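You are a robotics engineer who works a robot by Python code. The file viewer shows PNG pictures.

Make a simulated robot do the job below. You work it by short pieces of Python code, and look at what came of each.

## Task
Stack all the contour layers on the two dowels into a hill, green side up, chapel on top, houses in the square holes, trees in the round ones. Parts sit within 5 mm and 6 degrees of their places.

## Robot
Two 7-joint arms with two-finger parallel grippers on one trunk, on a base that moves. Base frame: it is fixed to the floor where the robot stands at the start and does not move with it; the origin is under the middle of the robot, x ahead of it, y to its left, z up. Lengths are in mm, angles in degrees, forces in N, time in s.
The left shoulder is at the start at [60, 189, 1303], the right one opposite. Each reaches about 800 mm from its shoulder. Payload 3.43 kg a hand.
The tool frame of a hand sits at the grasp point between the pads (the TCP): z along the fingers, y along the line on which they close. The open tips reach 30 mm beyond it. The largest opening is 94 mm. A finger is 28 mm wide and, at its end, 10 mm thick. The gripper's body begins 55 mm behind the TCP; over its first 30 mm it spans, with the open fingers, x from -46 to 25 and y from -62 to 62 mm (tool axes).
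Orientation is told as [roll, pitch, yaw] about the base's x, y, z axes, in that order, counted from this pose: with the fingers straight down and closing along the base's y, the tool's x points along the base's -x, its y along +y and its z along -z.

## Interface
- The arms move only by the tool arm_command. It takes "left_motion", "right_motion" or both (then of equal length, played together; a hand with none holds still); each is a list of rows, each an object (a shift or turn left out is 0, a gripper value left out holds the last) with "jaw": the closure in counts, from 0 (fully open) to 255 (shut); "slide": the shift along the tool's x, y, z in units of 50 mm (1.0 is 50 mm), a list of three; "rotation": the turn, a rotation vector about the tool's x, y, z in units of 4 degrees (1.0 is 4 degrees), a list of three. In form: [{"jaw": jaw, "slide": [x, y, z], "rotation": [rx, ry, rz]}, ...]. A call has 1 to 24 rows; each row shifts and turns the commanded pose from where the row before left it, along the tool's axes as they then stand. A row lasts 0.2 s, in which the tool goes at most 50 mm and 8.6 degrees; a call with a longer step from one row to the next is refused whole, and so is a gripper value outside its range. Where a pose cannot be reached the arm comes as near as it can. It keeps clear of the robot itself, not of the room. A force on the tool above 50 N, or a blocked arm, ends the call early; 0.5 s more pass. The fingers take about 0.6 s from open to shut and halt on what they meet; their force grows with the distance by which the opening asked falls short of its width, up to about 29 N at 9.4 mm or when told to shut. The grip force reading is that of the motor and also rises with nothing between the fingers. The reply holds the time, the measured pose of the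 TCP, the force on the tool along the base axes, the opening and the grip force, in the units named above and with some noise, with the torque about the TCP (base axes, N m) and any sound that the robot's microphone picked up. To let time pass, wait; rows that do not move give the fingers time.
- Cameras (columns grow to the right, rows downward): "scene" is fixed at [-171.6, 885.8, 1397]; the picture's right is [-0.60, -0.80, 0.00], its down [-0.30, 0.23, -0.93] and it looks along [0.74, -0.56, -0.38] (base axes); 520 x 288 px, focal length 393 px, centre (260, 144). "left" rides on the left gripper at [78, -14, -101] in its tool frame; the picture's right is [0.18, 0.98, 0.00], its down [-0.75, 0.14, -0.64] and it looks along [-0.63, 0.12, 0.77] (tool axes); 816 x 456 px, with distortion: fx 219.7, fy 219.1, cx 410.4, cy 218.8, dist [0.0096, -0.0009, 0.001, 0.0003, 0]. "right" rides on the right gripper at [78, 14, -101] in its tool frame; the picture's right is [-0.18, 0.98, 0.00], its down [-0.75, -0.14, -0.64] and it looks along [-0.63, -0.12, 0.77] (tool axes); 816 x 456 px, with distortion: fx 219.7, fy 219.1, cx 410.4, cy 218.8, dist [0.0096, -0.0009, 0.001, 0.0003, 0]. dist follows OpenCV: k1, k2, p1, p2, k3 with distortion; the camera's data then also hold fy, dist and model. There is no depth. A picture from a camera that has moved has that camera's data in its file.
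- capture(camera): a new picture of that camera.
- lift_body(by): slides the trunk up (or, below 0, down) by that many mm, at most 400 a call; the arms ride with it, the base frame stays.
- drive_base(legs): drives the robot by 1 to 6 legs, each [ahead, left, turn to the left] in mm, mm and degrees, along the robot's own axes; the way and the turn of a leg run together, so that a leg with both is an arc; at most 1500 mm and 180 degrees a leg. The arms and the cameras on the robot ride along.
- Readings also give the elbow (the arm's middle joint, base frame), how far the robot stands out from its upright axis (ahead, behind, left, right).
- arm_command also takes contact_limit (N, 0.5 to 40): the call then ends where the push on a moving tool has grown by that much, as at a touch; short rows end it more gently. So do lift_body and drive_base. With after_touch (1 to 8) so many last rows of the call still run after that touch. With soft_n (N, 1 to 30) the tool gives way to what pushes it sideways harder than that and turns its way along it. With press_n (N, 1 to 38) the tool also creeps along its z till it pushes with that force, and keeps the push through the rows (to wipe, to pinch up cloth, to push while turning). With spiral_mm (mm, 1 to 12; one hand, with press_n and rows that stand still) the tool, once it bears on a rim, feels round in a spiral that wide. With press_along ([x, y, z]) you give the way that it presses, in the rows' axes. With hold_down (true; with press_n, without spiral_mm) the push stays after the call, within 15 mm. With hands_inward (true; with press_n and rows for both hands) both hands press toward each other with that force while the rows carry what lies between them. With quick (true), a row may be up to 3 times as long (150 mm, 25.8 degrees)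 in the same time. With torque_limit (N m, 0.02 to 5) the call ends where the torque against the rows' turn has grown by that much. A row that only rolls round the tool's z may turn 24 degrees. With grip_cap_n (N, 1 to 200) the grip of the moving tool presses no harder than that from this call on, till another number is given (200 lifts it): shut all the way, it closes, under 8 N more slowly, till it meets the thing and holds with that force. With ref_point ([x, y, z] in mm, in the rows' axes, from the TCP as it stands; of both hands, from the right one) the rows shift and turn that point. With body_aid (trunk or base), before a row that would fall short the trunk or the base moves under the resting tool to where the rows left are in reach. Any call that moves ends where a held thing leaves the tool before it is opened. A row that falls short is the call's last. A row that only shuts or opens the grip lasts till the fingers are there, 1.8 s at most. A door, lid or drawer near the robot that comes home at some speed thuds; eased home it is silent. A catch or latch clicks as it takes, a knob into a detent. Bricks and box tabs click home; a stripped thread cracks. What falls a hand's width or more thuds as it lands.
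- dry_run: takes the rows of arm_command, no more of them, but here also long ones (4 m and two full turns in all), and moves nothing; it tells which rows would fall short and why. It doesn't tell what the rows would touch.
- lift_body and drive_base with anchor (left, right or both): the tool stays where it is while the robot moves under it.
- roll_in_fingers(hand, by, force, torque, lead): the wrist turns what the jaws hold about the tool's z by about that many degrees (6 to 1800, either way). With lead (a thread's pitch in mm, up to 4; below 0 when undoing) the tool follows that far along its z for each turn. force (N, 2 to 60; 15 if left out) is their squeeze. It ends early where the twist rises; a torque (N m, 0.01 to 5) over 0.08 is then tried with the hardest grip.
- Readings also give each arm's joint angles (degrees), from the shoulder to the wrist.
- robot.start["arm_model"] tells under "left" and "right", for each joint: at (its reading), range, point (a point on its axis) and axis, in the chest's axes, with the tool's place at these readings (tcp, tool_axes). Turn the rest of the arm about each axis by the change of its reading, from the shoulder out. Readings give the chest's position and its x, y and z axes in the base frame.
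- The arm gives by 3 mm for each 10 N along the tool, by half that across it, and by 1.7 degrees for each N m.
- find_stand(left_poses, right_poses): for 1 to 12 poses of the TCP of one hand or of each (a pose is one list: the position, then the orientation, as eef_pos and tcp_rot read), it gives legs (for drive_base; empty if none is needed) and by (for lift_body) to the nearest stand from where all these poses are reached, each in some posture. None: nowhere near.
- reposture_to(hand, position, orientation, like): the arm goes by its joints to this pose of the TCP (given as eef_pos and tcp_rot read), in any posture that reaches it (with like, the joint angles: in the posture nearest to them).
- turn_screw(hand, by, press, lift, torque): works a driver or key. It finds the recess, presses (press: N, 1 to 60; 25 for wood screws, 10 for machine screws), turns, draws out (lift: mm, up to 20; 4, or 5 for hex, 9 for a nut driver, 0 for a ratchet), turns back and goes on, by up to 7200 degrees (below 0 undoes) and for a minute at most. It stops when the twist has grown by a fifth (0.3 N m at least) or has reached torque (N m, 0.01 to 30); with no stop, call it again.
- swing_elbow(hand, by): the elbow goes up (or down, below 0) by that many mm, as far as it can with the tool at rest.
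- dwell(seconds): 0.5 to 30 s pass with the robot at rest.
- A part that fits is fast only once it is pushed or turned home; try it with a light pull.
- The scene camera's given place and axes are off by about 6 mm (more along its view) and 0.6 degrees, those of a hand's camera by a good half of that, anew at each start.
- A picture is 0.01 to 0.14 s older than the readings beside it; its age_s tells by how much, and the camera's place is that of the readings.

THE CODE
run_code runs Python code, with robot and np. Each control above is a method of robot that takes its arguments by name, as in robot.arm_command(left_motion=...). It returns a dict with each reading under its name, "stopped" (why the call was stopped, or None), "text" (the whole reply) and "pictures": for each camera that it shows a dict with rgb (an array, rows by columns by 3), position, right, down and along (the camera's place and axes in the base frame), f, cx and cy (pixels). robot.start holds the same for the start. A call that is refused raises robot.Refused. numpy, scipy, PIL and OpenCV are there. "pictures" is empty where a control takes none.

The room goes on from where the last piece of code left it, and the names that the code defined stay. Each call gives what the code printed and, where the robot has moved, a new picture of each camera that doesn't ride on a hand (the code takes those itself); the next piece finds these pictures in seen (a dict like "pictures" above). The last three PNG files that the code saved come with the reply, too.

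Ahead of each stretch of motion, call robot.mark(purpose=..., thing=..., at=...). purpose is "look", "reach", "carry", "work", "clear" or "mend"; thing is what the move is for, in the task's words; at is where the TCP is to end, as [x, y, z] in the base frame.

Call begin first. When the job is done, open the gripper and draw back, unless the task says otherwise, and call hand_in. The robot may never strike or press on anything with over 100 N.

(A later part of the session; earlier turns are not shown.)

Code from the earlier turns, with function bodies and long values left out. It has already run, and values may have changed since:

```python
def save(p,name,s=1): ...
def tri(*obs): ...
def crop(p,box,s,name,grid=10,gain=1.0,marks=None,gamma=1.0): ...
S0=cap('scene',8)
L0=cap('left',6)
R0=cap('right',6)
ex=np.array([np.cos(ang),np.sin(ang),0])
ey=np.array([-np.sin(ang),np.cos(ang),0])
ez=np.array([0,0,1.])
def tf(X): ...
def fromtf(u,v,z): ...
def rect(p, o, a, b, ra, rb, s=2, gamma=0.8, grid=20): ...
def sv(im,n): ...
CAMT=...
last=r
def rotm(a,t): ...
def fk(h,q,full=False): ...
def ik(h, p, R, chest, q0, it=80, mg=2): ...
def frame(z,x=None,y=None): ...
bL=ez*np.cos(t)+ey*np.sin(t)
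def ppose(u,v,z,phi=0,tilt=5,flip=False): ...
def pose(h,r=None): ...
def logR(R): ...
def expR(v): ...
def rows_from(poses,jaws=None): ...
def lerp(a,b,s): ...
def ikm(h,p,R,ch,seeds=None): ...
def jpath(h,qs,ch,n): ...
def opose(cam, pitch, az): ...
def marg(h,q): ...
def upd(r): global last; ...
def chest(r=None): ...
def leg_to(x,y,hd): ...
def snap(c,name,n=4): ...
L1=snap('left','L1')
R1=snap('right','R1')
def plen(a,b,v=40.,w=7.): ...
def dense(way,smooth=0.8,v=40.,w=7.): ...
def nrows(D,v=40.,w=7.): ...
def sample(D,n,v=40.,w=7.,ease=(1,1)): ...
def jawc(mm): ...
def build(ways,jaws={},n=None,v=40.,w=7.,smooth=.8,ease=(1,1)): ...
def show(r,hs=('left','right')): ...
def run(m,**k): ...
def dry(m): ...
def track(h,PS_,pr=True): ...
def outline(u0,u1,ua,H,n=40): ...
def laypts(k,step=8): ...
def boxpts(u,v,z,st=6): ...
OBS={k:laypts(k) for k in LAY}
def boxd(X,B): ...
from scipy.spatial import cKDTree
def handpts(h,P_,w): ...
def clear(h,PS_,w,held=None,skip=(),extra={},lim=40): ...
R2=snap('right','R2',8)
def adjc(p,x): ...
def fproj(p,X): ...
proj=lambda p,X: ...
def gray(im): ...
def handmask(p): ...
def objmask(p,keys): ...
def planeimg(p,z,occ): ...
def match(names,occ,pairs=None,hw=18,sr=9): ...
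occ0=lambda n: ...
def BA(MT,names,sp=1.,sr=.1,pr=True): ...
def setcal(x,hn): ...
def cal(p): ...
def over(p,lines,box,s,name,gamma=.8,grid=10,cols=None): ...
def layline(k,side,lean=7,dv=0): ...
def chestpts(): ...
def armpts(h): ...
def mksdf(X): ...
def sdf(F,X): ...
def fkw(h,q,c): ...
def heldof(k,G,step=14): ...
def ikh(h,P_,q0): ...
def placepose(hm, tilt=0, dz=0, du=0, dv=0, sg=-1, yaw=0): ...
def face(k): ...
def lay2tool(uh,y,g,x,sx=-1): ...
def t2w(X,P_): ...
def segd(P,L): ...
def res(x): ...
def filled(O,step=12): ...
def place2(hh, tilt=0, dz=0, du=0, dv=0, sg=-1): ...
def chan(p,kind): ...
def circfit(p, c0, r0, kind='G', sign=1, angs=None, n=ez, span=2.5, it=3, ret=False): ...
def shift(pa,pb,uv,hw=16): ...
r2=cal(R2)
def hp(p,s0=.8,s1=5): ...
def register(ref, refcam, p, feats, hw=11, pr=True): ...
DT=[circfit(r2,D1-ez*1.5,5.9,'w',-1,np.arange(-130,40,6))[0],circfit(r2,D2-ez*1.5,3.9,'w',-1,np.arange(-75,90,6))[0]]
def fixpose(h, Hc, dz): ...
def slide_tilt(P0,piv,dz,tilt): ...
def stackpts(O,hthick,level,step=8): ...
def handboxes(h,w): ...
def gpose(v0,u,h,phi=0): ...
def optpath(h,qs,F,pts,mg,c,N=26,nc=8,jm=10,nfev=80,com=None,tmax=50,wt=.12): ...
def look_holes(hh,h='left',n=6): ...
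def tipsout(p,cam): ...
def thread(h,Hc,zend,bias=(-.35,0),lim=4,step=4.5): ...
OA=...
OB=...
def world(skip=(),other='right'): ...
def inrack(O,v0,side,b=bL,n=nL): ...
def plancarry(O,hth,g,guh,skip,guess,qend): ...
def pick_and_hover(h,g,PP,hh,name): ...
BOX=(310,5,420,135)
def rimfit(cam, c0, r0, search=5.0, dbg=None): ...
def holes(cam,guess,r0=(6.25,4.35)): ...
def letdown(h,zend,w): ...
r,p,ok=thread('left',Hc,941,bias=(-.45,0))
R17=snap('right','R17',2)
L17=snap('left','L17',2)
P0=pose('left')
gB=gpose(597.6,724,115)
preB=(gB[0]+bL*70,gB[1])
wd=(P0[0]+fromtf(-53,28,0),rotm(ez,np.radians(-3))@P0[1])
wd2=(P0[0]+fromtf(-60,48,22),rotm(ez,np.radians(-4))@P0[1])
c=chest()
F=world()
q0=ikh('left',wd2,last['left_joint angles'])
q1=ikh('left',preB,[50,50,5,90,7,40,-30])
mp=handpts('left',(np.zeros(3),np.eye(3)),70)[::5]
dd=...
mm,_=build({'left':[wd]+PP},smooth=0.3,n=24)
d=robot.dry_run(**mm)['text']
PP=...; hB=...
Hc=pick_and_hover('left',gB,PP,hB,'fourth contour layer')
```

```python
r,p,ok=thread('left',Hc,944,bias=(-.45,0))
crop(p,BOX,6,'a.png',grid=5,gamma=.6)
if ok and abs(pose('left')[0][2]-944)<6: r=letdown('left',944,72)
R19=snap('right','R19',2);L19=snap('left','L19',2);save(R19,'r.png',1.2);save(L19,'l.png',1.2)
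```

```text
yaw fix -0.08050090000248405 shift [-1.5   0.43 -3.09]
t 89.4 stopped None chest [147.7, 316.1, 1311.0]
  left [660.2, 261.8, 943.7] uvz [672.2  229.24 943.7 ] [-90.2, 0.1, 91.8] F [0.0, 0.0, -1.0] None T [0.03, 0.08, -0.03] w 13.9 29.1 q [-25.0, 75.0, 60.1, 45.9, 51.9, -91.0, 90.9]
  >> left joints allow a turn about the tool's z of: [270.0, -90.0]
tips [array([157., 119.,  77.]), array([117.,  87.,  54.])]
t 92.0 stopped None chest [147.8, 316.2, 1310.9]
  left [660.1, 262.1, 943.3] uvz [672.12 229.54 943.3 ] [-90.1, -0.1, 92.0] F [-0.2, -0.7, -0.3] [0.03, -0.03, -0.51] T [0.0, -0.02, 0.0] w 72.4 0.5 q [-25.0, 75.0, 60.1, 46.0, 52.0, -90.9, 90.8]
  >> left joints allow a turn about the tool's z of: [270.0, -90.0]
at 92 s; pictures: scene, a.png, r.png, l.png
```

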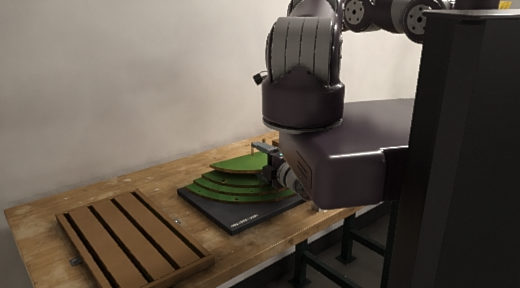

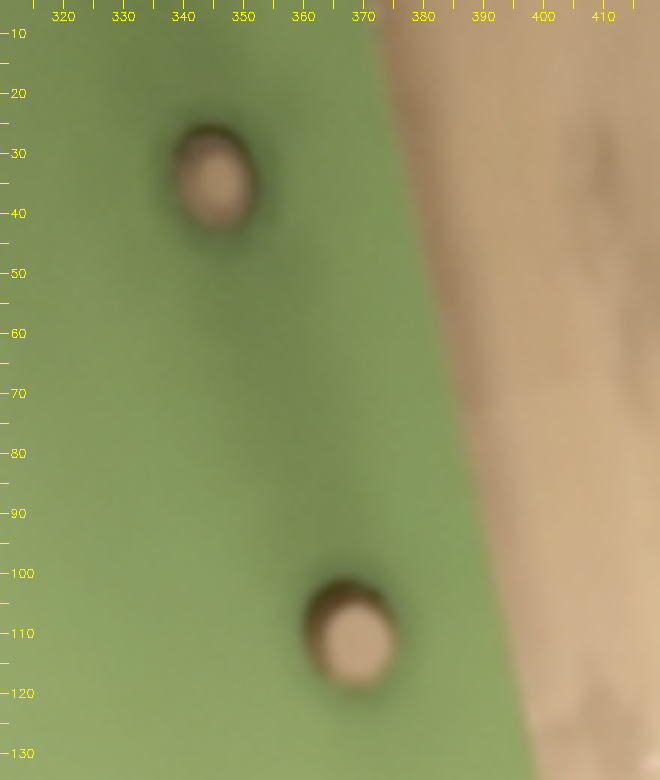

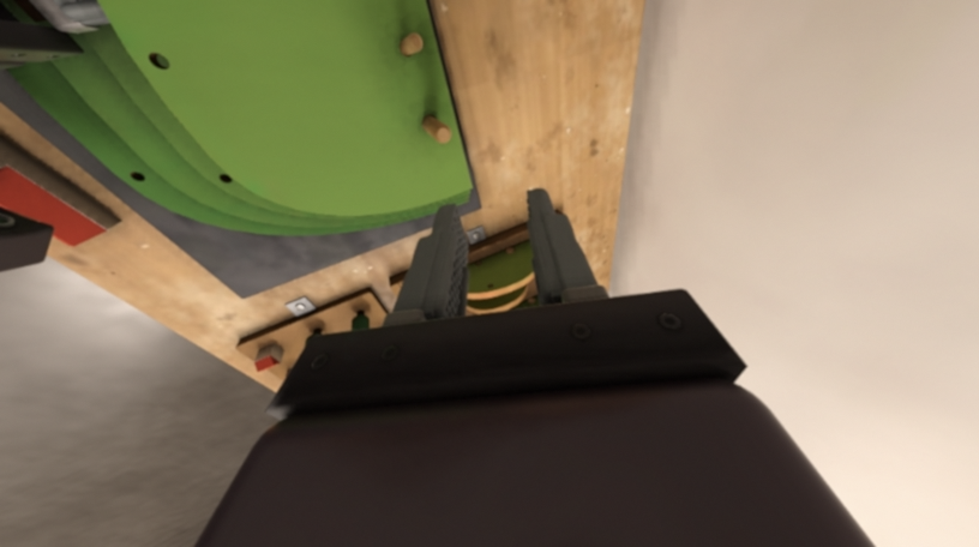

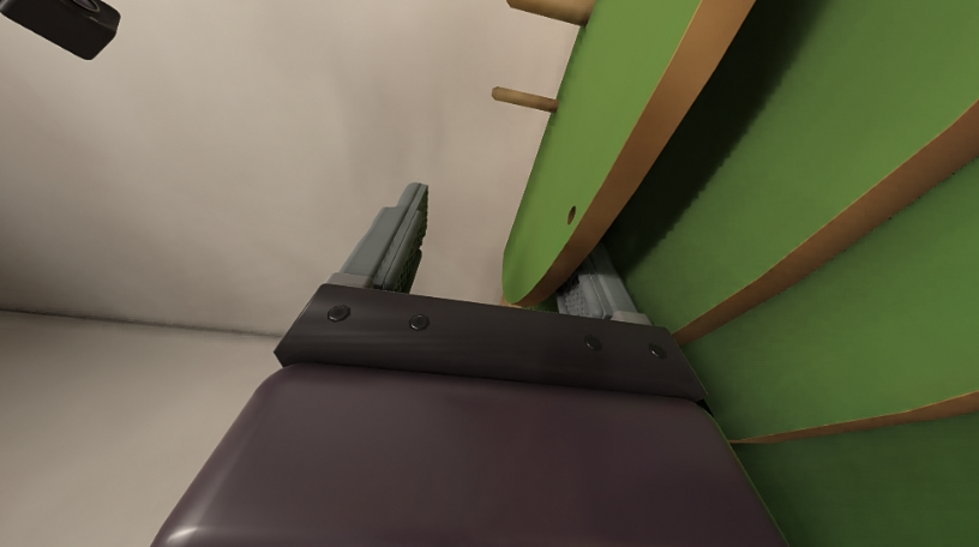

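```python
print('G hole',[(tf(X),e) for X,e in[tri((cal(S0),(301.8,135.2)),(r2,(408.7,238.7)))]])
print('E square',[(tf(X),e) for X,e in[tri((cal(S0),(331.5,121)),(cal(L0),(173.6,251)),(cal(L1),(165.3,247)))]])
print('E round',[(tf(X),e) for X,e in[tri((cal(S0),(341,140.7)),(cal(L0),(185.6,215)),(cal(L1),(167.5,211.5)))]])
t=np.radians(7);bR=ez*np.cos(t)-ey*np.sin(t);nR=ey*np.cos(t)+ez*np.sin(t)
VR={'G':-65,'H':-125,'E':-185,'F':-245}
def rr(p,k): return rect(cal(p),fromtf(0,VR[k]+5,859),ex,bR,(670,930),(135,-20),2.9,grid=10)
sv(np.vstack([np.hstack([rr(S0,'G'),rr(R2,'G')]),np.hstack([rr(S0,'H'),rr(R2,'H')])]),'a.png')
sv(np.vstack([np.hstack([rr(L0,'E'),rr(L1,'E')]),np.hstack([rr(L0,'F'),rr(L1,'F')])]),'b.png')
sv(np.vstack([np.hstack([rr(S0,'E'),rr(L1,'G')]),np.hstack([rr(L0,'H'),rr(L1,'H')])]),'c.png')
```

```text
G hole [(array([[785.58, -56.3 , 916.78]]), [array([ 0.1, -0. ]), array([-0. , -0.2])])]
E square [(array([[ 756.13, -178.07,  950.9 ]]), [array([0.1, 0. ]), array([ 0.4, -0.1]), array([-0.2,  0.2])])]
E round [(array([[ 705.42, -176.33,  889.02]]), [array([-0. ,  0.1]), array([-0.1,  0.2]), array([-0.1, -0.1])])]
at 92 s; pictures: a.png, b.png, c.png
```

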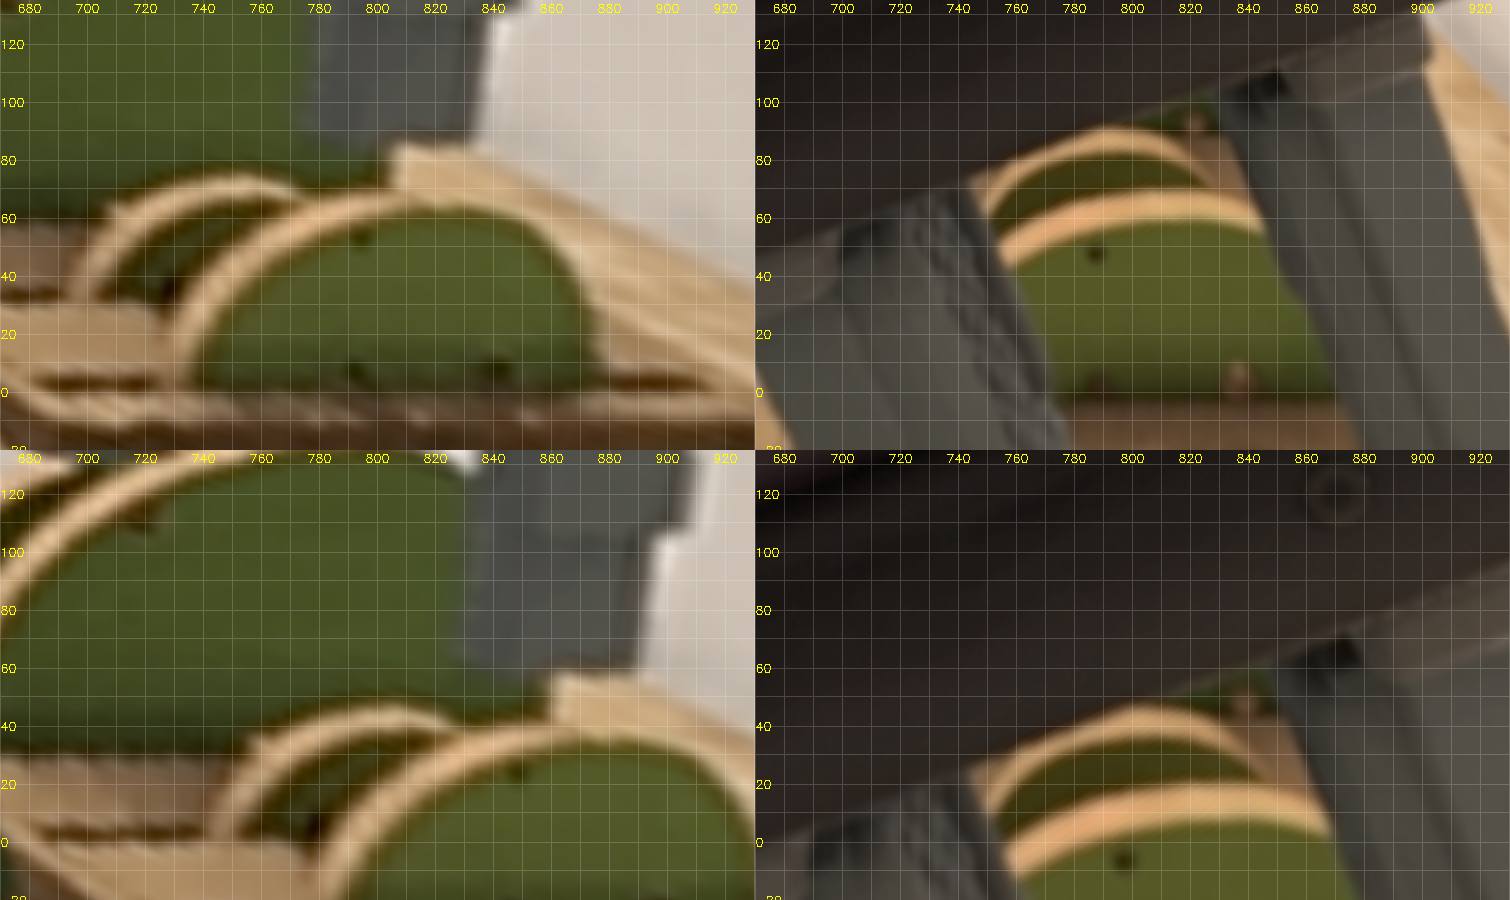

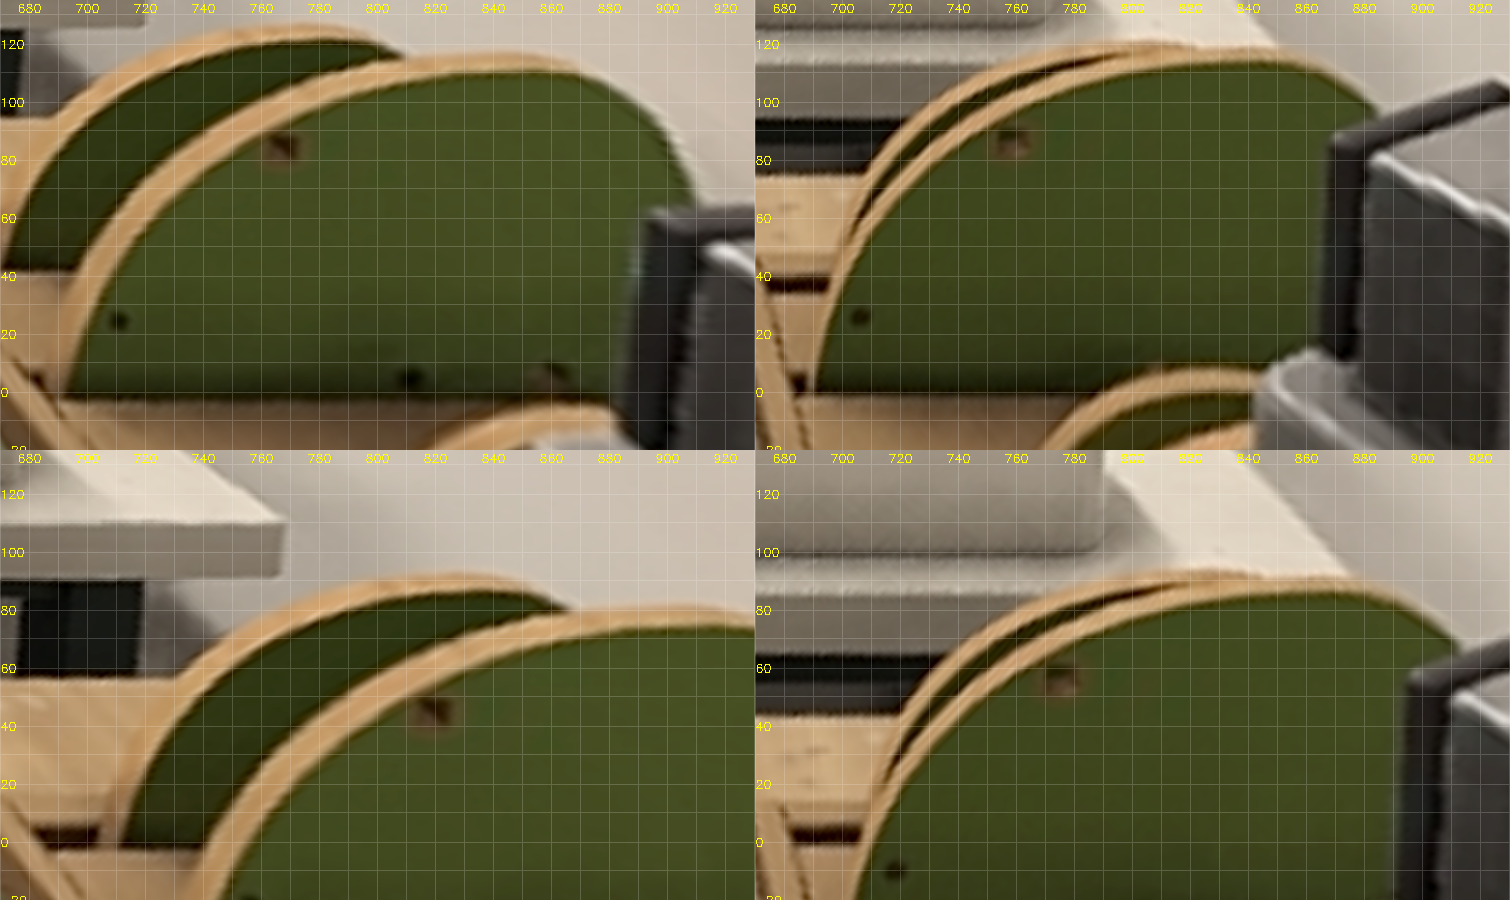

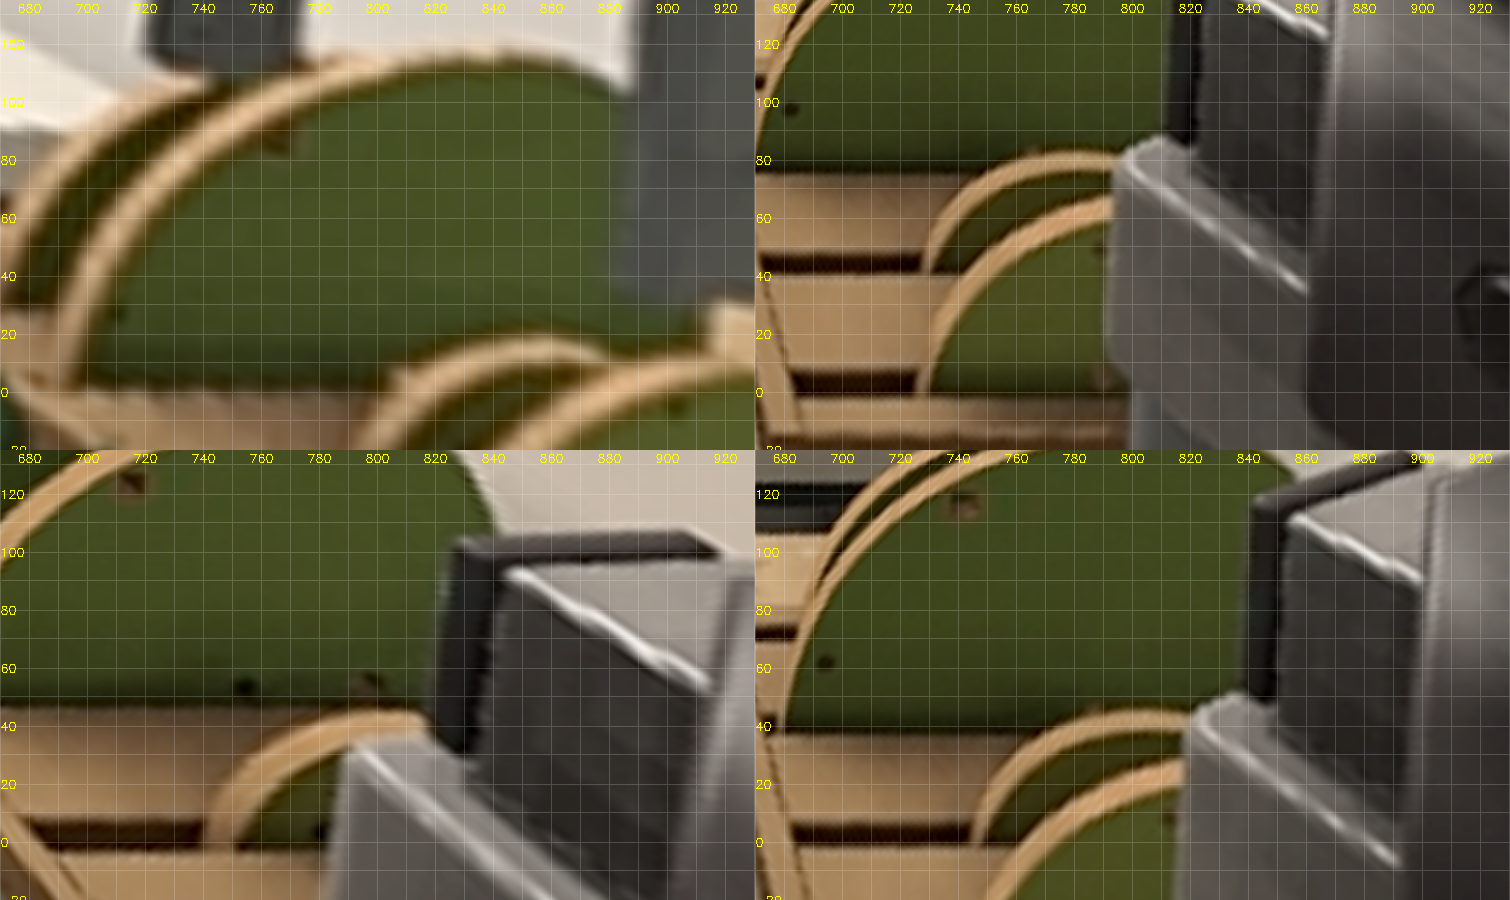

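```python
VR={'G':-61.5,'H':-121.5,'E':-182,'F':-242}
def rr(p,k): return rect(cal(p),fromtf(0,VR[k]+5,859),ex,ez,(670,930),(135,-20),2.9,grid=10)
sv(np.vstack([np.hstack([rr(S0,'G'),rr(R2,'G')]),np.hstack([rr(S0,'H'),rr(R2,'H')])]),'a.png')
sv(np.vstack([np.hstack([rr(L0,'E'),rr(L1,'E')]),np.hstack([rr(L0,'F'),rr(L1,'F')])]),'b.png')
def gposeR(v0,u,h,phi=0,lean=0):
    t=np.radians(lean);b=ez*np.cos(t)-ey*np.sin(t);n=ey*np.cos(t)+ez*np.sin(t)
    return fromtf(u,v0,859)+b*h,frame(-b*np.cos(np.radians(phi))+ex*np.sin(np.radians(phi)),y=n)
def oposeL(cam,pitch,az):
    d=np.array([np.cos(np.radians(az)),np.sin(np.radians(az)),0]);z=d*np.sin(np.radians(pitch))-ez*np.cos(np.radians(pitch))
    R=frame(z,x=-np.cross(ez,d));return np.array(cam,float)-R@CAMT['left'][0],R
for ch in [(200,130,1310,15),(200,200,1310,15),(205,260,1310,20),(205,200,1250,15),(210,100,1310,5)]:
    print(ch)
    for nm,(p,R) in dict(gE=gposeR(-182,805,100,8),gF=gposeR(-242,803,75,8),gFup=gposeR(-242,795,160,8),gH=gposeR(-121,800,48,0),plE=ppose(690,175,946,-8,0,True),plH=ppose(737,152,954,0,3,True)).items():
        q,e1,e2=ikm('right',p,R,ch);print('  ',nm,q.round(0),round(e1,1),round(e2,1))
    p,R=oposeL(fromtf(752,128,1140),20,0);q,e1,e2=ikm('left',p,R,ch);print('   obs',p,q.round(0),round(e1,1),round(e2,1))
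```

```text
(200, 130, 1310, 15)
   gE [ 28.  61.  27.  54.   4.  30. -19.] 0.0 0.0
   gF [ 34.  70.  24.  45.   5.  33. -26.] 0.0 0.0
   gFup [ 35.  54.  26.  56.   5.  36. -26.] 0.0 0.0
   gH [ 20.  90. -14.  70.  -0.  34.  -8.] 0.0 0.0
   plE [-42.  82.  43.  53.  62. -89.  88.] 0.0 0.0
   plH [-29.  76.  46.  57.  42. -87.  90.] 0.0 0.0
   obs [ 766.24  242.58 1040.3 ] [-25.  57.  14.  69.  -9.  21. 108.] 0.0 0.0
(200, 200, 1310, 15)
   gE [ 35.  66.  24.  48.   5.  35. -27.] 0.0 0.0
   gF [ 41.  79.  16.  36.   6.  41. -33.] 0.0 0.0
   gFup [ 42.  61.  21.  48.   6.  42. -34.] 0.0 0.0
   gH [ 28.  78.  16.  45.  -0.  41. -16.] 0.0 0.0
   plE [-34.  76.  56.  54.  54. -93.  94.] 0.0 0.0
   plH [-19.  72.  55.  59.  31. -92.  93.] 0.0 0.0
   obs [ 766.24  242.58 1040.3 ] [-33.  56.  24.  54. -13.  28. 118.] 0.0 0.0
(205, 260, 1310, 20)
   gE [ 48.  86. -17.  70.   7.  34. -37.] 0.0 0.0
   gF [ 54.  99. -18.  47.   7.  46. -41.] 0.0 0.0
   gFup [ 54.  83. -19.  65.   7.  45. -41.] 0.0 0.0
   gH [ 41.  79.  16.  44.  -0.  41. -24.] 0.0 0.0
   plE [ -19.   74.   64.   58.   46. -101.  101.] 0.0 0.0
   plH [  -1.   70.   61.   64.   18. -101.   94.] 0.0 0.0
   obs [ 766.24  242.58 1040.3 ] [-43.  65.  17.  44. -13.  36. 123.] 0.0 0.0
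(205, 200, 1250, 15)
   gE [ 35.  55.  25.  55.   5.  37. -27.] 0.0 0.0
   gF [ 41.  66.  20.  45.   6.  42. -33.] 0.0 0.0
   gFup [ 42.  53.  21.  54.   5.  46. -33.] 0.0 0.0
   gH [ 28.  65.  20.  54.  -0.  41. -16.] 0.0 0.0
   plE [-34.  60.  61.  66.  55. -94.  96.] 0.0 0.0
   plH [-19.  57.  60.  72.  31. -93.  94.] 0.0 0.0
   obs [ 766.24  242.58 1040.3 ] [-33.  47.  23.  59. -11.  32. 116.] 0.0 0.0
(210, 100, 1310, 5)
   gE [ 12.  82. -14.  76.   3.  28. -12.] 0.0 0.0
   gF [ 19.  73.  21.  44.   4.  35. -19.] 0.0 0.0
   gFup [ 19.  56.  24.  55.   4.  37. -20.] 0.0 0.0
   gH [ 5. 85.  3. 51.  0. 41. -3.] 0.0 0.0
   plE [-53.  88.  35.  46.  64. -85.  79.] 0.0 0.0
   plH [-42.  81.  39.  51.  45. -81.  84.] 0.0 0.0
   obs [ 766.24  242.58 1040.3 ] [-12.  45.  25.  77. -10.  13. 106.] 0.0 0.0
at 92 s; pictures: a.png, b.png
```

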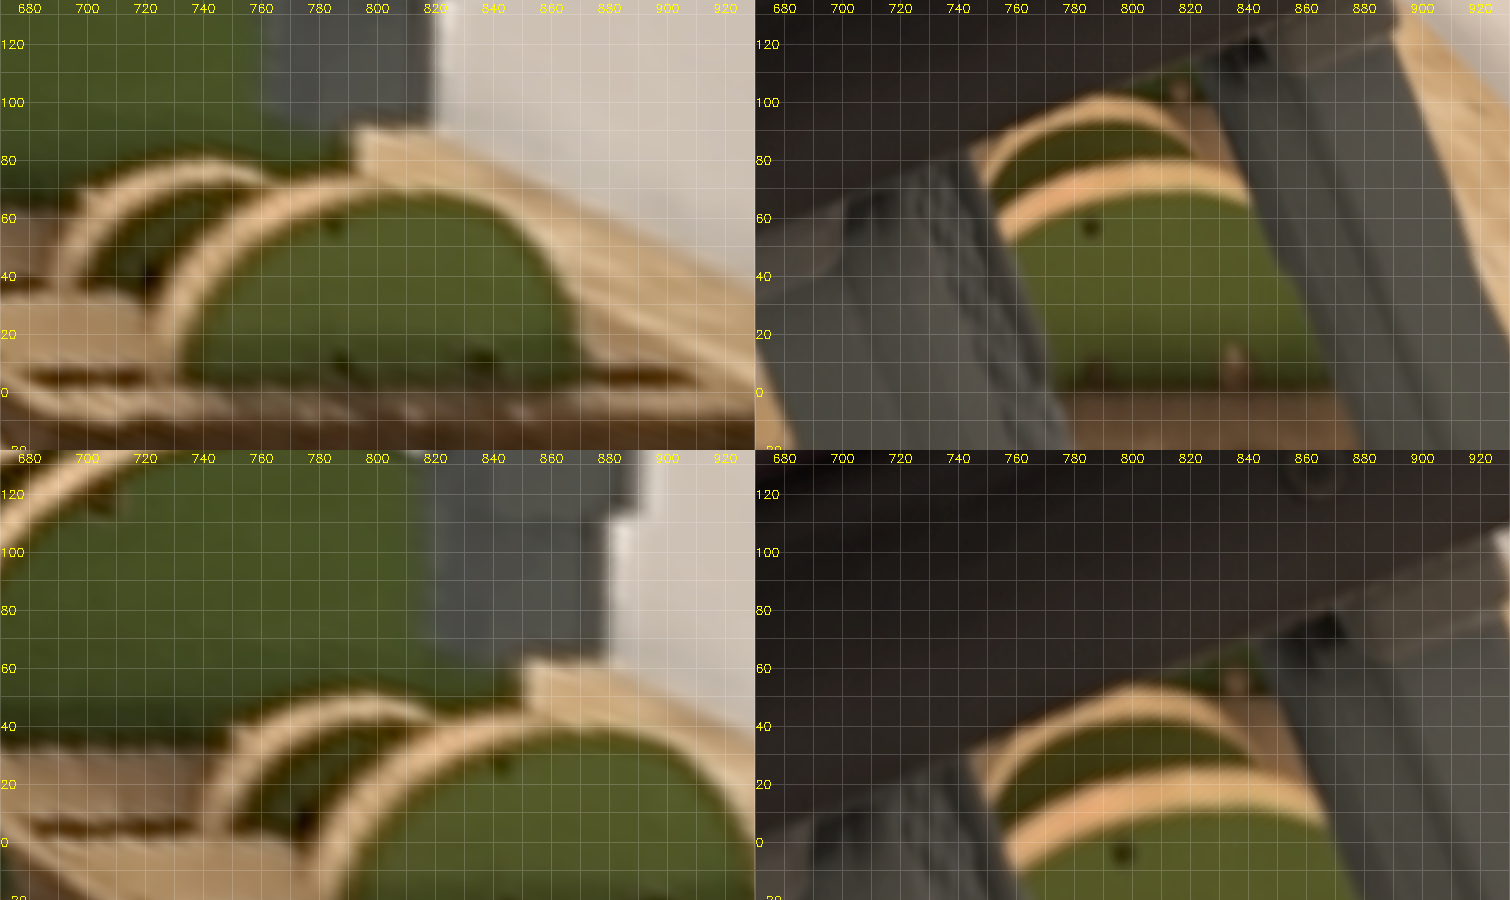

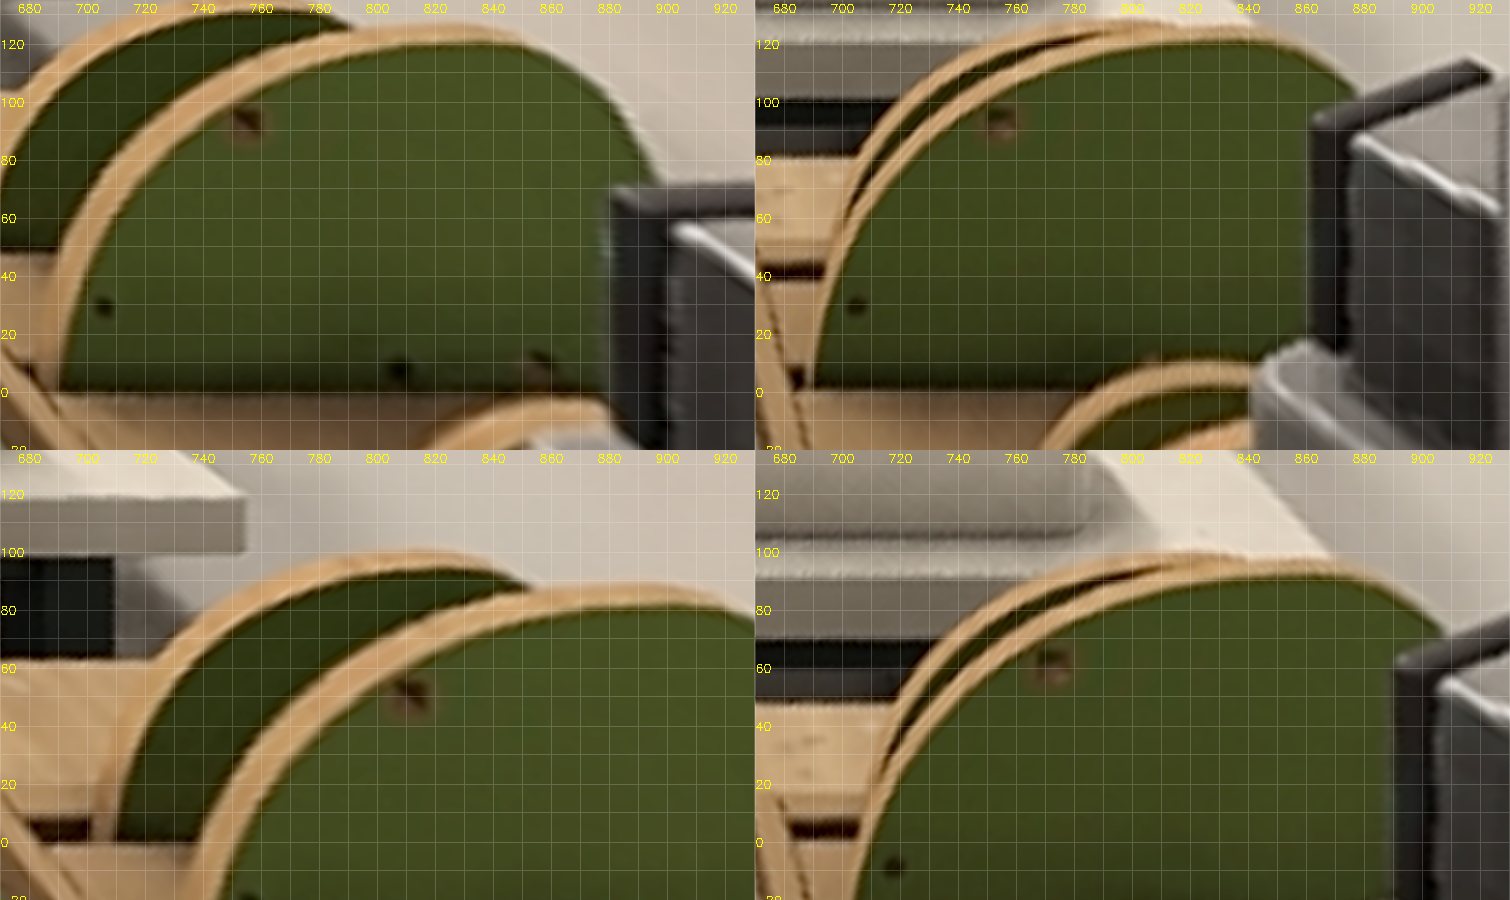

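```python
OE=np.array([(691,-13),(691,0),(695,30),(704,58),(718,78),(735,94),(760,108),(790,118),(825,122),(850,118),(870,107),(885,92),(897,70),(905,40),(909,0),(909,-13),(691,-13)],float)
OF=np.array([(711,-13),(711,0),(715,30),(726,55),(742,72),(765,85),(795,94),(825,95),(845,89),(862,77),(876,55),(885,28),(888,0),(888,-13),(711,-13)],float)
OG=np.array([(731,-13),(731,0),(736,25),(746,42),(760,55),(785,66),(812,70),(835,66),(852,55),(863,38),(869,15),(870,0),(870,-13),(731,-13)],float)
OH=np.array([(750,-13),(750,0),(754,15),(763,28),(778,38),(800,43),(820,41),(836,32),(846,17),(850,0),(850,-13),(750,-13)],float)
OR={'E':OE,'F':OF,'G':OG,'H':OH};HTH={'E':(855.5,9.5),'F':(846,9.5),'G':(836,10),'H':(825,10)}
for k,O in OR.items(): OBS[k]=np.vstack([inrack(filled(O,6),VR[k],s,ez,ey) for s in(-5,5)])
OBS['hill4']=stackpts(OB,(624,10),4);del OBS['B']
# the neighbouring table and its bin
for nm,ob in [('bin corner',[(S0,(367,109.5)),(L1,(54,302))]),('table corner',[(R0,(305,60)),(R1,(277,182))]),('bin near',[(R0,(305,121)),(R1,(0,0))])][:2]:
    X,e=tri(*[(cal(p),uv) for p,uv in ob]);print(nm,tf(X),e)
OBS['other']=boxpts((290,1000),(-700,-390),(900,900),15)
ch2=np.array([205,210,1311,15.]);c=chest()
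def carry(P_,ca,cb):
    Ra=rotm(ez,np.radians(ca[3]));Rb=rotm(ez,np.radians(cb[3]));M=Rb@Ra.T
    return M@(P_[0]-ca[:3])+cb[:3],M@P_[1]
gE=gposeR(-182,808,100,6);preE=(gE[0]-gE[1][:,2]*80,gE[1]);OBL=oposeL(fromtf(752,126,1145),20,0)
tR=carry(preE,ch2,c);tL=carry(OBL,ch2,c);print(tf(tR[0]),tf(tL[0]))
P0=pose('left')
wd=(P0[0]+fromtf(-52,28,0),rotm(ez,np.radians(-3))@P0[1]);wd2=(P0[0]+fromtf(-60,44,24),rotm(ez,np.radians(-4))@P0[1])
F=mksdf(np.vstack(list(OBS.values())+[chestpts()]))
q0=ikh('left',wd2,last['left_joint angles']);q1=ikh('left',tL,[-33,56,24,54,-13,28,118]);print(q0,q1)
mp=handpts('left',(np.zeros(3),np.eye(3)),60)[::5]
Q,PPL,dd=optpath('left',[q0,[-22,50,55,75,25,-75,100],[-22,45,42,78,2,-35,108],[-28,48,30,68,-4,5,114],q1],F,mp,55,c,N=20,nc=7)
print(np.c_[Q,[tf(a[0])[0] for a in PPL],dd].round(0))
qr1=ikh('right',tR,[36,55,24,55,5,38,-27]);PPR=[fkw('right',q,c) for q in np.linspace(last['right_joint angles'],qr1,12)][1:-1]
PPR=[lerp(pose('right'),tR,.5)];PPR=[(PPR[0][0]+np.array([50,-20,15]),PPR[0][1]),tR]
sw=[(c+(ch2-c)*s) for s in np.linspace(0,1,12)]
def arc(c,leg,s):
    th=np.radians(leg[2])*s;V=np.eye(2)*s if abs(th)<1e-9 else np.array([[np.sin(th),-(1-np.cos(th))],[1-np.cos(th),np.sin(th)]])/np.radians(leg[2])
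    d=rotm(ez,np.radians(c[3]))[:2,:2]@V@np.array(leg[:2]);return c+np.r_[d,0,leg[2]*s]
leg=leg_to(205,210,15);sw=[arc(c,leg,s) for s in np.linspace(0,1,14)];print(leg)
clear('right',[carry(tR,c,x) for x in sw],42,lim=70);clear('left',[carry(tL,c,x) for x in sw],40,lim=70)
```

```text
bin corner [[ 766.47 -407.84  989.14]] [array([  1.5, -10. ]), array([ 22., -18.])]
table corner [[ 260.46 -554.62  780.71]] [array([-0.4, -0.7]), array([0.5, 0.3])]
[[ 364.89 -359.81 1038.46]] [[ 595.37  -50.77 1045.2 ]]
[-28.59  65.31  72.36  57.32  52.61 -99.26 101.72] [-34.06  55.15  23.41  55.29 -13.73  27.92 120.18]
[[ -29.   65.   72.   57.   53.  -99.  102.  612.  274.  967.   37.]
 [ -29.   59.   72.   65.   50.  -96.  101.  610.  259.  980.   48.]
 [ -30.   53.   72.   71.   46.  -93.  101.  608.  243.  991.   54.]
 [ -30.   48.   71.   76.   42.  -89.   99.  608.  227.  999.   58.]
 [ -29.   43.   70.   80.   38.  -84.   98.  608.  211. 1005.   61.]
 [ -28.   40.   68.   83.   34.  -79.   97.  608.  194. 1009.   64.]
 [ -27.   37.   66.   86.   29.  -73.   96.  609.  177. 1012.   65.]
 [ -26.   35.   63.   87.   24.  -67.   96.  610.  160. 1015.   67.]
 [ -25.   34.   60.   88.   20.  -60.   96.  611.  143. 1017.   69.]
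 [ -24.   33.   57.   89.   16.  -53.   96.  612.  125. 1019.   72.]
 [ -24.   33.   54.   88.   12.  -46.   97.  612.  108. 1021.   75.]
 [ -24.   33.   51.   87.    9.  -38.   98.  612.   90. 1023.   81.]
 [ -24.   34.   48.   85.    6.  -29.  100.  611.   72. 1026.   89.]
 [ -25.   36.   45.   82.    4.  -21.  101.  611.   54. 1028.   99.]
 [ -26.   37.   42.   78.    2.  -12.  103.  610.   36. 1031.  107.]
 [ -27.   39.   39.   73.    0.   -4.  105.  609.   18. 1034.  115.]
 [ -28.   42.   37.   68.   -2.    5.  107.  607.    1. 1037.  110.]
 [ -30.   45.   34.   63.   -4.   13.  110.  604.  -17. 1040.  108.]
 [ -32.   50.   30.   58.   -8.   21.  114.  600.  -34. 1043.  107.]
 [ -34.   55.   23.   55.  -14.   28.  120.  595.  -51. 1045.  108.]]
[67.65662829464615, -102.86030957317878, 40.05566062801965]
right {('E', 'hand'): (31.4, 12.5, 'f1'), ('F', 'hand'): (57.3, 12.5, 'f2')}
left {('dowels', 'hand'): (55.6, 13.0, 'f1')}
at 92 s; pictures: none, as the robot has not moved
```

```python
def armpts_at(h,P_,q,c,w=40):
    Rz=rotm(ez,np.radians(c[3]));pts=fk(h,q,True)[2]@Rz.T+c[:3]
    rs=np.random.RandomState(0).randn(40,3);rs/=np.linalg.norm(rs,axis=1)[:,None]
    L=np.vstack([np.linspace(pts[i],pts[i+1],12) for i in (1,2,3,4)])
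    return np.vstack([(L[:,None]+rs*52).reshape(-1,3),handpts(h,P_,w)])
def armarm(PS):
    c=chest();Ql=track('left',PS['left'],False);Qr=track('right',PS['right'],False)
    return np.array([cKDTree(armpts_at('left',a,ql_[:7],c,70)).query(armpts_at('right',b,qr_[:7],c))[0].min() for a,b,ql_,qr_ in zip(PS['left'],PS['right'],Ql,Qr)]).round(0)
m,PS=build({'left':[wd,wd2]},smooth=.4,v=20,w=4,ease=(1,0),n=6)
robot.mark(purpose='clear',thing='fourth contour layer',at=list(wd2[0]))
r=run(m)
R20=snap('right','R20',4);save(R20,'r.png',1.2)
m,PS=build({'left':PPL[1:],'right':PPR},{'left':jawc(30),'right':jawc(42)},smooth=.5,v=40,w=7)
print(armarm(PS));clear('left',PS['left'],70,lim=50);clear('right',PS['right'],40,lim=60);dry(m)
```

```text
t 93.7 stopped None chest [147.3, 316.5, 1310.9]
  left [597.3, 303.4, 968.4] uvz [611.41 273.86 968.4 ] [-89.9, 0.0, 87.9] F [-0.4, 0.0, 0.0] None T [0.01, -0.02, -0.01] w 72.3 0.1 q [-28.7, 64.3, 73.5, 57.1, 52.6, -99.1, 101.7]
  >> left joints allow a turn about the tool's z of: [280.0, -70.0]
[ 87.  88.  92.  98. 108. 120. 137. 152. 154. 155. 153. 159. 172. 190. 209. 225. 229. 224. 221.]
left {('hill1', 'hand'): (48.4, 0.0, 'f1b'), ('hill2', 'hand'): (38.4, 0.0, 'f1b'), ('hill3', 'hand'): (34.3, 0.0, 'f1'), ('hill4', 'hand'): (34.9, 0.0, 'f1')}
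right {}
18 rows: left hand would fall short: row 16 (row 16: the arm can't take that pose from this posture; short by 25.0 mm and 5.0 degrees; the last pose is in reach with the trunk moved by -150.0 mm; with body_aid the robot looks for a place from which the rows are in reach)
at 94 s; pictures: scene, r.png
```

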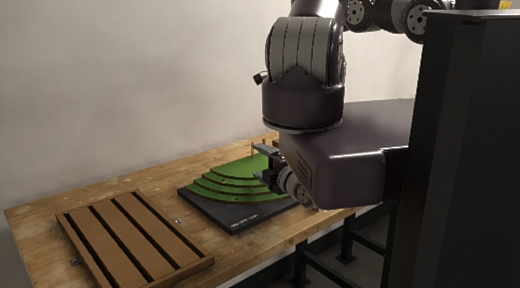

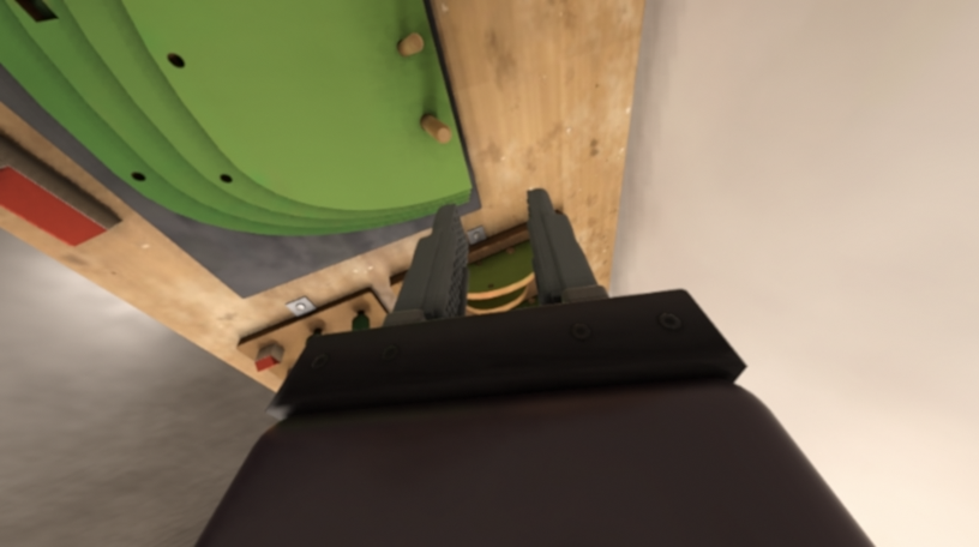

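```python
az=np.radians(-18);zz=np.array([np.cos(az),np.sin(az),0])*np.sin(np.radians(19))-ez*np.cos(np.radians(19))
Rr=frame(zz,x=-ey*np.cos(.15)-ex*np.sin(.15));OBL=(fromtf(752,120,1145)-Rr@CAMT['left'][0],Rr)
c=chest();tL=carry(OBL,ch2,c);tR=carry(preE,ch2,c);q1=ikh('left',tL,[-33,56,24,54,0,28,108]);print(q1,tf(OBL[0]))
pc=dict(L0);pc['position']=OBL[0]+Rr@CAMT['left'][0];pc['right'],pc['down'],pc['along']=CAMT['left'][1]@Rr.T
print('dowels at',proj(pc,np.array(DT)+ez*25))
q0=np.array(last['left_joint angles']);qs=[q0,[-30,52,71,72,40,-90,100],[-29,38,65,85,14,-65,98],[-28,35,54,84,2,-38,100],[-29,39,43,76,0,-12,103],[-31,46,33,66,0,10,106],q1]
PPL=[fkw('left',q,c) for q in qs[1:-1]]+[tL]
PPR=[lerp(pose('right'),tR,.5)];PPR=[(PPR[0][0]+np.array([50,-20,15]),PPR[0][1]),tR]
m,PS=build({'left':PPL,'right':PPR},{'left':jawc(30),'right':jawc(42)},smooth=.6,v=40,w=7)
print(armarm(PS));clear('left',PS['left'],70,lim=50);dry(m);_=track('left',PS['left'])
```

```text
[-33.06  59.02  20.34  52.64   0.02  29.07 101.61] [[ 782.94  186.99 1039.95]]
dowels at [[449.52  90.67]
 [440.37 161.12]]
[ 87.  89.  97. 105. 114. 126. 137. 149. 163. 178. 189. 178. 173. 175. 188. 209. 215. 222. 225.]
left {('hill1', 'hand'): (48.4, 0.0, 'f1b'), ('hill2', 'hand'): (38.4, 0.0, 'f1b'), ('hill3', 'hand'): (34.3, 0.0, 'f1'), ('hill4', 'hand'): (34.8, 0.5, 'f1')}
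18 rows: left hand would fall short: row 16 (row 16: the arm can't take that pose from this posture; short by 26.0 mm and 5.0 degrees; the last pose is in reach with the trunk moved by -150.0 mm; with body_aid the robot looks for a place from which the rows are in reach)
[[-29.  65.  72.  58.  53. -99. 102.   0.   0.]
 [-29.  64.  71.  60.  52. -99. 102.   0.   0.]
 [-29.  61.  71.  64.  49. -97. 102.   0.   0.]
 [-30.  56.  70.  69.  44. -93. 101.   0.   0.]
 [-30.  53.  69.  74.  40. -90. 100.   0.   0.]
 [-30.  50.  68.  78.  35. -87. 100.   0.   0.]
 [-30.  47.  66.  81.  31. -83.  99.   0.   0.]
 [-30.  45.  65.  84.  26. -79.  99.   0.   0.]
 [-30.  44.  62.  87.  21. -74.  98.   0.   0.]
 [-29.  42.  60.  89.  16. -69.  98.   0.   0.]
 [-29.  40.  56.  90.  12. -61.  98.   0.   0.]
 [-28.  39.  52.  91.   8. -52.  98.   0.   0.]
 [-28.  39.  47.  90.   4. -41.  99.   0.   0.]
 [-29.  40.  41.  87.   2. -28. 101.   0.   0.]
 [-29.  43.  35.  82.   1. -14. 102.   0.   0.]
 [-30.  48.  26.  79.   8.  -1.  96.   0.   0.]
 [-32.  60.   6.  79.  -0.  12. 104.   0.   0.]
 [-33.  64.   5.  68.   0.  23. 102.   0.   0.]
 [-33.  65.   5.  64.   0.  27. 102.   0.   0.]]
at 94 s; pictures: scene
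```

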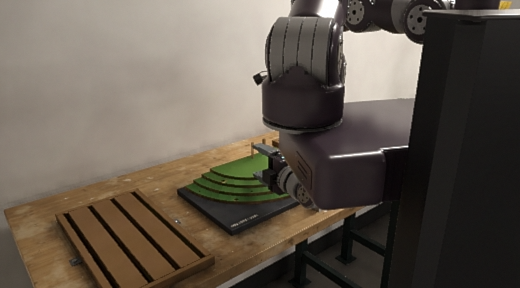

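```python
OBL=(fromtf(752,138,1145)-Rr@CAMT['left'][0],Rr);tL=carry(OBL,ch2,c);q1=ikh('left',tL,q1);print(q1)
pc['position']=OBL[0]+Rr@CAMT['left'][0];print('dowels at',proj(pc,np.array(DT)+ez*25),proj(pc,np.array(DT)))
qs=[q0,[-30,52,71,72,40,-90,100],[-30,40,65,82,14,-65,98],[-30,38,54,78,1,-38,100],[-31,43,43,68,0,-12,101],[-31,50,33,58,0,10,101],q1]
PPL=[fkw('left',q,c) for q in qs[1:-1]]+[tL]
for n in (19,20,22,24):
    m,PS=build({'left':PPL,'right':PPR},{'left':jawc(30),'right':jawc(42)},smooth=.6,v=36,w=7,n=n);dry(m)
```

```text
[-31.19  57.92  20.08  55.67   1.34  27.42  98.68]
dowels at [[453.59  57.05]
 [443.18 137.39]] [[458.63  59.83]
 [448.62 130.97]]
19 rows: every row is in reach
20 rows: every row is in reach
22 rows: every row is in reach
24 rows: every row is in reach
at 94 s; pictures: scene
```

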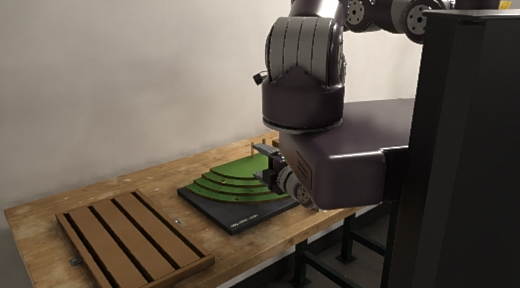

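```python
m,PS=build({'left':PPL,'right':PPR},{'left':jawc(30),'right':jawc(42)},smooth=.6,v=36,w=7,n=21);print(armarm(PS).min())
d=robot.dry_run(**m)['text'];print(d)
if 'every row' in d:
    robot.mark(purpose='reach',thing='fifth contour layer',at=list(preE[0]))
    r=run(m)
    L21=snap('left','L21',3);R21=snap('right','R21',3)
    c=chest();leg=leg_to(205,210,15);sw=[arc(c,leg,s) for s in np.linspace(0,1,14)]
    clear('right',[carry(pose('right'),c,x) for x in sw],42,lim=70);clear('left',[carry(pose('left'),c,x) for x in sw],30,lim=70)
    if r['stopped'] is None and pose('right')[0][2]>1030 and pose('left')[0][2]>1030:
        r=upd(robot.drive_base(legs=[leg]));show(r);print(chest())
    L22=snap('left','L22',8);R22=snap('right','R22',4);S22=snap('scene','S22',2)
    save(L21,'a.png',1.6);save(L22,'l.png',1.8);save(R22,'r.png',1.6)
```

```text
87.0
every row is in reach
t 99.2 stopped None chest [147.2, 314.3, 1310.1]
  left [604.4, -23.9, 1038.7] uvz [ 602.51  -53.4  1038.7 ] [-18.8, 3.4, 42.9] F [0.6, 0.1, 0.3] None T [0.01, -0.01, 0.0] w 30.1 0.1 q [-31.2, 56.5, 22.4, 54.8, 0.4, 27.2, 99.4]
  right [381.8, -342.1, 1036.9] uvz [ 364.63 -360.34 1036.9 ] [0.3, -6.3, -37.2] F [-0.1, -0.2, -0.6] None T [0.0, -0.03, 0.0] w 41.4 0.1 q [36.5, 58.7, 11.5, 66.1, 4.7, 38.2, -27.9]
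  >> left joints allow a turn about the tool's z of: [270.0, -70.0]
  >> right joints allow a turn about the tool's z of: [200.0, -140.0]
right {('E', 'hand'): (30.2, 12.5, 'f1'), ('F', 'hand'): (56.0, 12.5, 'f2')}
left {('dowels', 'hand'): (49.3, 11.5, 'f1')}
t 101.5 stopped None chest [206.3, 211.0, 1310.5]
  left [773.5, 248.3, 1039.9] uvz [ 784.71  210.22 1039.9 ] [-18.8, 3.3, 83.1] F [0.5, -0.2, 0.6] None T [-0.04, -0.01, 0.02] w 30.1 0.0 q [-31.2, 56.2, 22.5, 55.0, 0.5, 27.1, 99.3]
  right [810.3, -136.7, 1038.5] uvz [ 802.65 -176.12 1038.5 ] [0.4, -6.1, 3.2] F [-0.1, -0.7, -0.6] None T [-0.03, 0.02, 0.03] w 41.4 0.2 q [36.5, 58.6, 11.5, 66.2, 4.7, 38.1, -27.9]
[ 206.3   211.   1310.5    15.13]
at 102 s; pictures: scene, a.png, l.png, r.png
```

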